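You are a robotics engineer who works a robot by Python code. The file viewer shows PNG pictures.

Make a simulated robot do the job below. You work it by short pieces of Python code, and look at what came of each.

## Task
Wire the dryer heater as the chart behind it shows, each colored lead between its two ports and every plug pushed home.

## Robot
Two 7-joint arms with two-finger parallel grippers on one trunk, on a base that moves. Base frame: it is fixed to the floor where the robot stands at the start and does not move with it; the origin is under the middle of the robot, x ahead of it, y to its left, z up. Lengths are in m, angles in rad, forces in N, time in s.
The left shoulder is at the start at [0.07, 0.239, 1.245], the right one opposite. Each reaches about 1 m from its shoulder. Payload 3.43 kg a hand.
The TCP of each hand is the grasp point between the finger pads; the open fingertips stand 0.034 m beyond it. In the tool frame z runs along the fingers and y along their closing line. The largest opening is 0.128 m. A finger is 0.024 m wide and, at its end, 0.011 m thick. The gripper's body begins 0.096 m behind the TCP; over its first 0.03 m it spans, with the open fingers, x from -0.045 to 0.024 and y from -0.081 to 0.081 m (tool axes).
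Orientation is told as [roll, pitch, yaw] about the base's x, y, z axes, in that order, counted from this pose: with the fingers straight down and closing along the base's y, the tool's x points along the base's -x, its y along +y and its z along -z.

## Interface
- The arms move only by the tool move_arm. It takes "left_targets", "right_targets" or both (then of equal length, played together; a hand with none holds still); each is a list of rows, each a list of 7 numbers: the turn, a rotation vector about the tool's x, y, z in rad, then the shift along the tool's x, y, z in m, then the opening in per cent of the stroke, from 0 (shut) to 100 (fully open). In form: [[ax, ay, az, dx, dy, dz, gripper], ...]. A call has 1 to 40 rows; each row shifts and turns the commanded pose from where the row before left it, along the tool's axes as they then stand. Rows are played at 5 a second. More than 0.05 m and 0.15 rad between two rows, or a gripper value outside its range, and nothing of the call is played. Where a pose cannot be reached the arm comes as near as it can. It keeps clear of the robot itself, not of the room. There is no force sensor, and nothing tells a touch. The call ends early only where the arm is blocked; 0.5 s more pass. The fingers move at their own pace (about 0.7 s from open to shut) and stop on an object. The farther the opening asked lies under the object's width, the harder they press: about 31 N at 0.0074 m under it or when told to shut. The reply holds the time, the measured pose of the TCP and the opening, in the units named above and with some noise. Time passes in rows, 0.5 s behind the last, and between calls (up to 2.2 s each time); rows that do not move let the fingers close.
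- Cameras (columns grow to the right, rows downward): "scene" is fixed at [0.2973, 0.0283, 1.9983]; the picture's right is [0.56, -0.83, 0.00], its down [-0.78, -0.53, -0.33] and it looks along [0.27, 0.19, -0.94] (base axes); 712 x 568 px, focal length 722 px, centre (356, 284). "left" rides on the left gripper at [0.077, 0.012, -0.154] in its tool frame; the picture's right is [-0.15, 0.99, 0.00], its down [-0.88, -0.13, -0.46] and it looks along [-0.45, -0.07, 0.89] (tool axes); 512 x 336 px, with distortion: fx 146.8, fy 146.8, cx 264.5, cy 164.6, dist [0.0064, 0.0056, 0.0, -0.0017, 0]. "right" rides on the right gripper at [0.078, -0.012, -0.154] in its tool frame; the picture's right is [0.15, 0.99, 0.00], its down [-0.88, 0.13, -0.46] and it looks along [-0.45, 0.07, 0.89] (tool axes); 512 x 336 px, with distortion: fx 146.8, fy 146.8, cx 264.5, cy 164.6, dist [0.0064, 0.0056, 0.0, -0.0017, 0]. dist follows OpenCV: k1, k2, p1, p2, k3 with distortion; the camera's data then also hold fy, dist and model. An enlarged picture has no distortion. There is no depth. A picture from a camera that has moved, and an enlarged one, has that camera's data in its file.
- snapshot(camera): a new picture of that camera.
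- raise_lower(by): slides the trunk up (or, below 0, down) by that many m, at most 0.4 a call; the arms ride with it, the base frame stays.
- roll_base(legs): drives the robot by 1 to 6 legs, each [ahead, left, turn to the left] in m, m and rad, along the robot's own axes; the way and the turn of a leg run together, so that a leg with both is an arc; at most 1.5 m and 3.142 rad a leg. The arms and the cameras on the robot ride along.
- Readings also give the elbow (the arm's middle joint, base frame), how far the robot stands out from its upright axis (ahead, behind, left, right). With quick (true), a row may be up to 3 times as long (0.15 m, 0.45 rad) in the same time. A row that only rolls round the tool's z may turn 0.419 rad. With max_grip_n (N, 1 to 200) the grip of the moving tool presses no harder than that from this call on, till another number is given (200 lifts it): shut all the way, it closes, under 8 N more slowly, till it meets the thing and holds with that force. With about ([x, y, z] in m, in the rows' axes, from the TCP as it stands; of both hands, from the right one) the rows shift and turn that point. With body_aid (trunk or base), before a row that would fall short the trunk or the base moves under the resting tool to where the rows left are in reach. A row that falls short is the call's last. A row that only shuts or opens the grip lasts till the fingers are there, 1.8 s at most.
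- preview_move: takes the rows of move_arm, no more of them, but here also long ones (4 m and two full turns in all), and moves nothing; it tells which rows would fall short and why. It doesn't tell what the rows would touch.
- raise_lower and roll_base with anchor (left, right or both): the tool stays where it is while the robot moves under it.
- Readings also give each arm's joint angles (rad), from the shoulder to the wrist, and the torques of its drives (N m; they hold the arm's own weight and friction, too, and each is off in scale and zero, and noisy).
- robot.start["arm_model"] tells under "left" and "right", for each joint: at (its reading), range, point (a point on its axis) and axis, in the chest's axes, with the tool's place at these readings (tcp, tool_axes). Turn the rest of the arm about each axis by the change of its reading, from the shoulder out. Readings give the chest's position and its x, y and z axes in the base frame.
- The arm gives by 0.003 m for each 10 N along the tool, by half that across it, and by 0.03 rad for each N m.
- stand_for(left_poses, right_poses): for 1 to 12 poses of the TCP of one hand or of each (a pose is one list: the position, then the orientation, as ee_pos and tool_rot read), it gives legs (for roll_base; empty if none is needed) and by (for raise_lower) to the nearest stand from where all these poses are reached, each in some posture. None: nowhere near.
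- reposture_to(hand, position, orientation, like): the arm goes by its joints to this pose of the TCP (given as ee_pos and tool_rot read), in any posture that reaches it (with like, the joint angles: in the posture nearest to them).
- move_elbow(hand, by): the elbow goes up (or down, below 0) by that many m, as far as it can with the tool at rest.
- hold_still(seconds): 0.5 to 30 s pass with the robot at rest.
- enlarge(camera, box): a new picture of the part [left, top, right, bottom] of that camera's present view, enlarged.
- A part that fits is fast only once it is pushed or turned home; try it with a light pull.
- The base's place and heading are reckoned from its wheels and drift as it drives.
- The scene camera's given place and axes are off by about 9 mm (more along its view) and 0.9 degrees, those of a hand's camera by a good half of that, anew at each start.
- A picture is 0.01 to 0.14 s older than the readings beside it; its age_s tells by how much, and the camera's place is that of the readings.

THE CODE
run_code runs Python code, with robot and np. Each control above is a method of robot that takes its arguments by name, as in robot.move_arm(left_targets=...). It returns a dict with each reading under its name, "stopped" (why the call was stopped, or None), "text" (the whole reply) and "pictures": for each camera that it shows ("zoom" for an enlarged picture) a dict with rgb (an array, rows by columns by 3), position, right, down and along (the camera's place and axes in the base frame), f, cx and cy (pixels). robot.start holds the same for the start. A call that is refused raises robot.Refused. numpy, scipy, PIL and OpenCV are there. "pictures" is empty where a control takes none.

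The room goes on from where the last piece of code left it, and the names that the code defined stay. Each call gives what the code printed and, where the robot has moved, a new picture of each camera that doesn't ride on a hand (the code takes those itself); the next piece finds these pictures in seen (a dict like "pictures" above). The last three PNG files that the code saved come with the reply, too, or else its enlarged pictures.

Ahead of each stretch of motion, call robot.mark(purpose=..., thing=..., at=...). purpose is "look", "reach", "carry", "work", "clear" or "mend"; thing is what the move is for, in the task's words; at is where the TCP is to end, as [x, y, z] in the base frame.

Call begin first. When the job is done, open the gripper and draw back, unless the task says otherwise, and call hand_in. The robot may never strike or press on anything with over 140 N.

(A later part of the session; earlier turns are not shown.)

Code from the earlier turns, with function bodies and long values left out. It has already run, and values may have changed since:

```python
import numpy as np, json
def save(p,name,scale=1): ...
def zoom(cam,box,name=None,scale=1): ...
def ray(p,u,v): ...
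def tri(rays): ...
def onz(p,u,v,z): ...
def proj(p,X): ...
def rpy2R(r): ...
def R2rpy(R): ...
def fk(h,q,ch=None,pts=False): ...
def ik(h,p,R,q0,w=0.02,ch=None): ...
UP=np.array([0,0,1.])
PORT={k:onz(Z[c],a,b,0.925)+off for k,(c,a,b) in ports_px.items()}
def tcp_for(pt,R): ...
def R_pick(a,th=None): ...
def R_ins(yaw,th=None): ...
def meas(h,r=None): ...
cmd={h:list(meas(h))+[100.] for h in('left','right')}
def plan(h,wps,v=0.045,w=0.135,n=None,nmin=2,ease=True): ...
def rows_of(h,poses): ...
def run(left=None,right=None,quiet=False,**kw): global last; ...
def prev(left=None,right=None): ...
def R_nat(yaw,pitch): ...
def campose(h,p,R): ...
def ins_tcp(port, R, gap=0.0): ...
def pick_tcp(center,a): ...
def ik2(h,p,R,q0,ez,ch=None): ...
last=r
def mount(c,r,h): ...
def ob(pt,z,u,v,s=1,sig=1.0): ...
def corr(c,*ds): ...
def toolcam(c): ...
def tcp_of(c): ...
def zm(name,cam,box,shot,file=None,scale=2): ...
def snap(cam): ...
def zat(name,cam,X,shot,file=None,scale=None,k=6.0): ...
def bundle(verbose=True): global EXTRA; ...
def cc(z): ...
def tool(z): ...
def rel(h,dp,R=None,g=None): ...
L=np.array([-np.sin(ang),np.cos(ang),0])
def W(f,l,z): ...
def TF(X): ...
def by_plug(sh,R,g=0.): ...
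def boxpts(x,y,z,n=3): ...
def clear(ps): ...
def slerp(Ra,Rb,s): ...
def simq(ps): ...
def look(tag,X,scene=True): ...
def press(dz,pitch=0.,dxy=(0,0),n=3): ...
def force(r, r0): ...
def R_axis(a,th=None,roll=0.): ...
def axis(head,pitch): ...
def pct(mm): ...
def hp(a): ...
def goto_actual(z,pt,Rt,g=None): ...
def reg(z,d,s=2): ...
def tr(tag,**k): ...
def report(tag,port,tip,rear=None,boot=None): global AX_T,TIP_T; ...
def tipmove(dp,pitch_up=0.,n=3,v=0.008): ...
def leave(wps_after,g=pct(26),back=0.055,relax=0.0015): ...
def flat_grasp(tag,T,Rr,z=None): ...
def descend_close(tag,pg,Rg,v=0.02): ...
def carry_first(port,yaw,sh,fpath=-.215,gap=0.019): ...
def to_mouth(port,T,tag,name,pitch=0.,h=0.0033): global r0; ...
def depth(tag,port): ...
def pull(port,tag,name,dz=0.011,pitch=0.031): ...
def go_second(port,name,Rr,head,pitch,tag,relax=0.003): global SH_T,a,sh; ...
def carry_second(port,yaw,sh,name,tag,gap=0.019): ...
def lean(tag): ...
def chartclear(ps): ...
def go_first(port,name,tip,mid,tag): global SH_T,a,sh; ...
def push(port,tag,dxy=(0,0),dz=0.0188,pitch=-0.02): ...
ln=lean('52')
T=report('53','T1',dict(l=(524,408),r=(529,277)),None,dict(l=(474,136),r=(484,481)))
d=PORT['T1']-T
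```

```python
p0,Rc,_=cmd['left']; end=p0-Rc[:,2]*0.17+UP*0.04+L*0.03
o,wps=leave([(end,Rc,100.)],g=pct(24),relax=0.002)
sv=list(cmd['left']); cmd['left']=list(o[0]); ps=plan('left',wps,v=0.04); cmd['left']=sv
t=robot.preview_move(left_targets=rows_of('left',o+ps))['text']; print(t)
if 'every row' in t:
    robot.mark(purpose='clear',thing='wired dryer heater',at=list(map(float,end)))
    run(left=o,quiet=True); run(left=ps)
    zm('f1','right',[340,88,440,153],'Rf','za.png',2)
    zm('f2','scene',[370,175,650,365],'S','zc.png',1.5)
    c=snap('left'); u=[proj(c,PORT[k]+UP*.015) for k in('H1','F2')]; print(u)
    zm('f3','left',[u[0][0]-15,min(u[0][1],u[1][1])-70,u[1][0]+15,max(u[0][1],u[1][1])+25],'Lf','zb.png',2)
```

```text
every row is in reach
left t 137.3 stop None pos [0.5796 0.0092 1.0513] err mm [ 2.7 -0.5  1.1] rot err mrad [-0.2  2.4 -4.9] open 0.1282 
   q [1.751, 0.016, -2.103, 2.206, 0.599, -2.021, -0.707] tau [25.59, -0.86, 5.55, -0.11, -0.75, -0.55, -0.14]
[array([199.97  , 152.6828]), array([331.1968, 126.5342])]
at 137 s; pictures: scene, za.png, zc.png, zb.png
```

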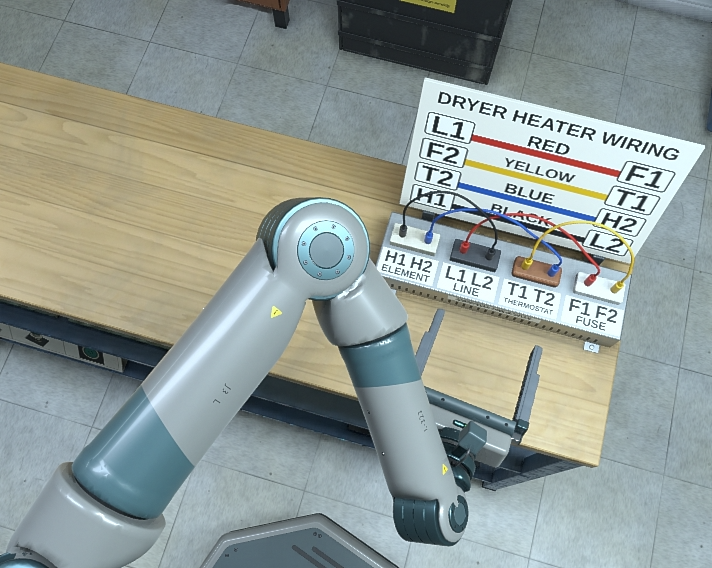

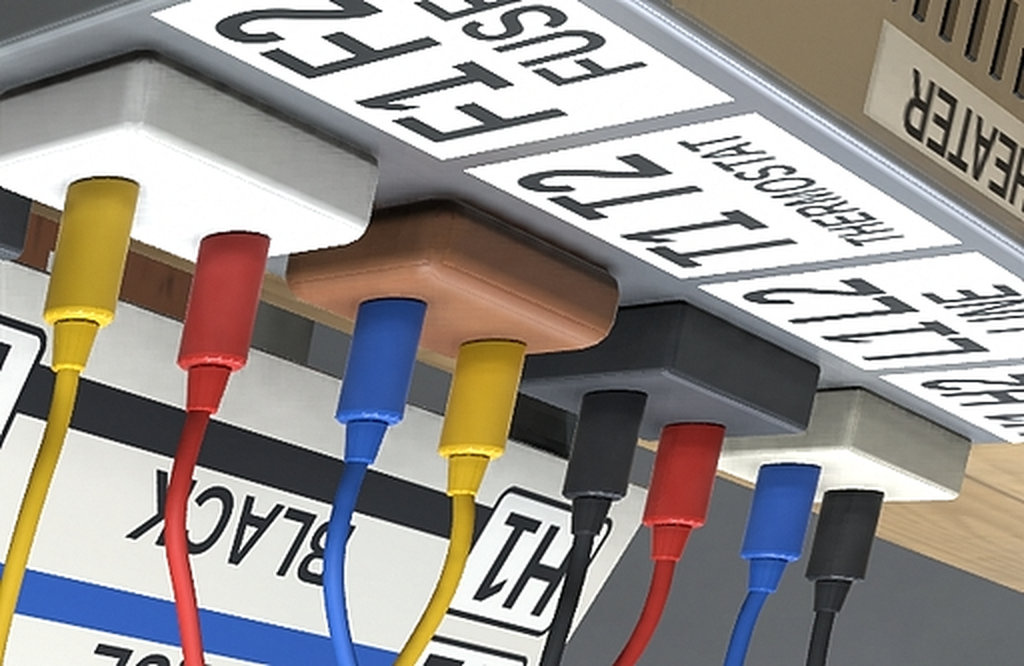

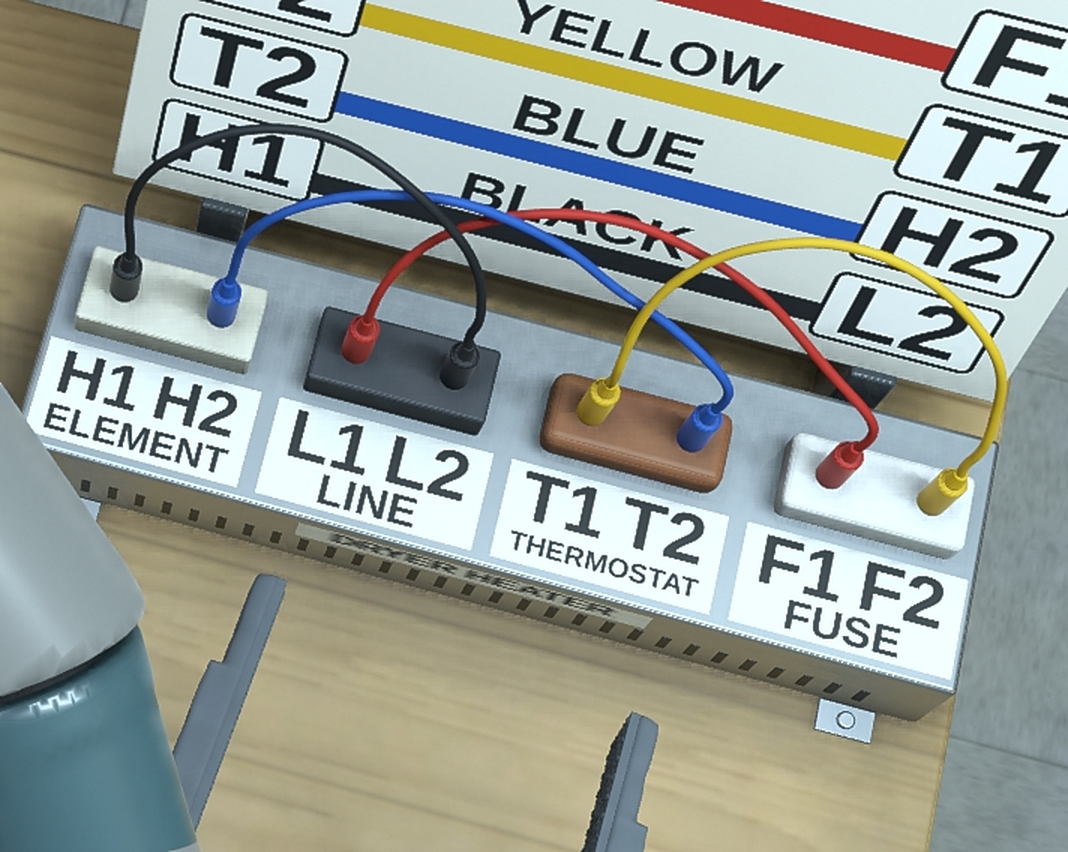

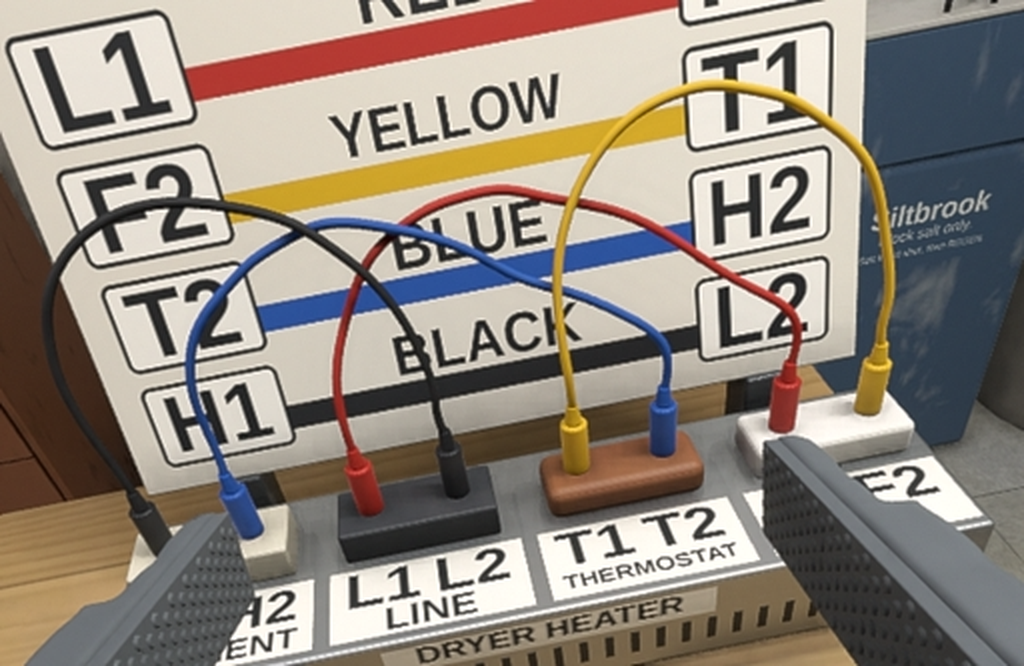

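```python
reg('f1',dict(Fbr=(152,14),Ffl=(735,100),Tfr=(758,112),Tfl=(962,243),Hbr=(882,376)))
for k,uv in dict(F2=(67,367),F1=(202,410),T2=(360,459),T1=(462,491),L2=(586,530),L1=(666,557),H2=(764,588),H1=(827,608)).items():
    X,e=tri([ray(cc('f1'),uv[0]/2,uv[1]/2),(PORT[k],UP)]); print(k,'top of boot over port, mm',round((X[2]-PORT[k][2])*1e3,1),'off axis',round(2e3*e[0],1))
print('seated would be',41.3-6.7)
print(TF(np.array(last['right_ee_pos'])),TF(np.array(last['left_ee_pos'])))
```

```text
f1 reg [ 0.1 -0.  -0.1  0.5 -0.5 -1.3] res [ 0.1  0.3  0.2 -0.1 -0.5  0.2  0.9 -0.4 -0.8 -0. ]
F2 top of boot over port, mm 34.4 off axis 0.9
F1 top of boot over port, mm 34.5 off axis 0.3
T2 top of boot over port, mm 34.0 off axis 0.6
T1 top of boot over port, mm 33.9 off axis 0.4
L2 top of boot over port, mm 33.8 off axis 0.4
L1 top of boot over port, mm 34.2 off axis 0.3
H2 top of boot over port, mm 34.0 off axis 0.3
H1 top of boot over port, mm 33.9 off axis 0.4
seated would be 34.599999999999994
[-0.0448 -0.1931  1.0543] [-0.1843  0.1885  1.0513]
at 137 s; pictures: none, as the robot has not moved
```

Request:
hand_in()

```text
Handed in.
```

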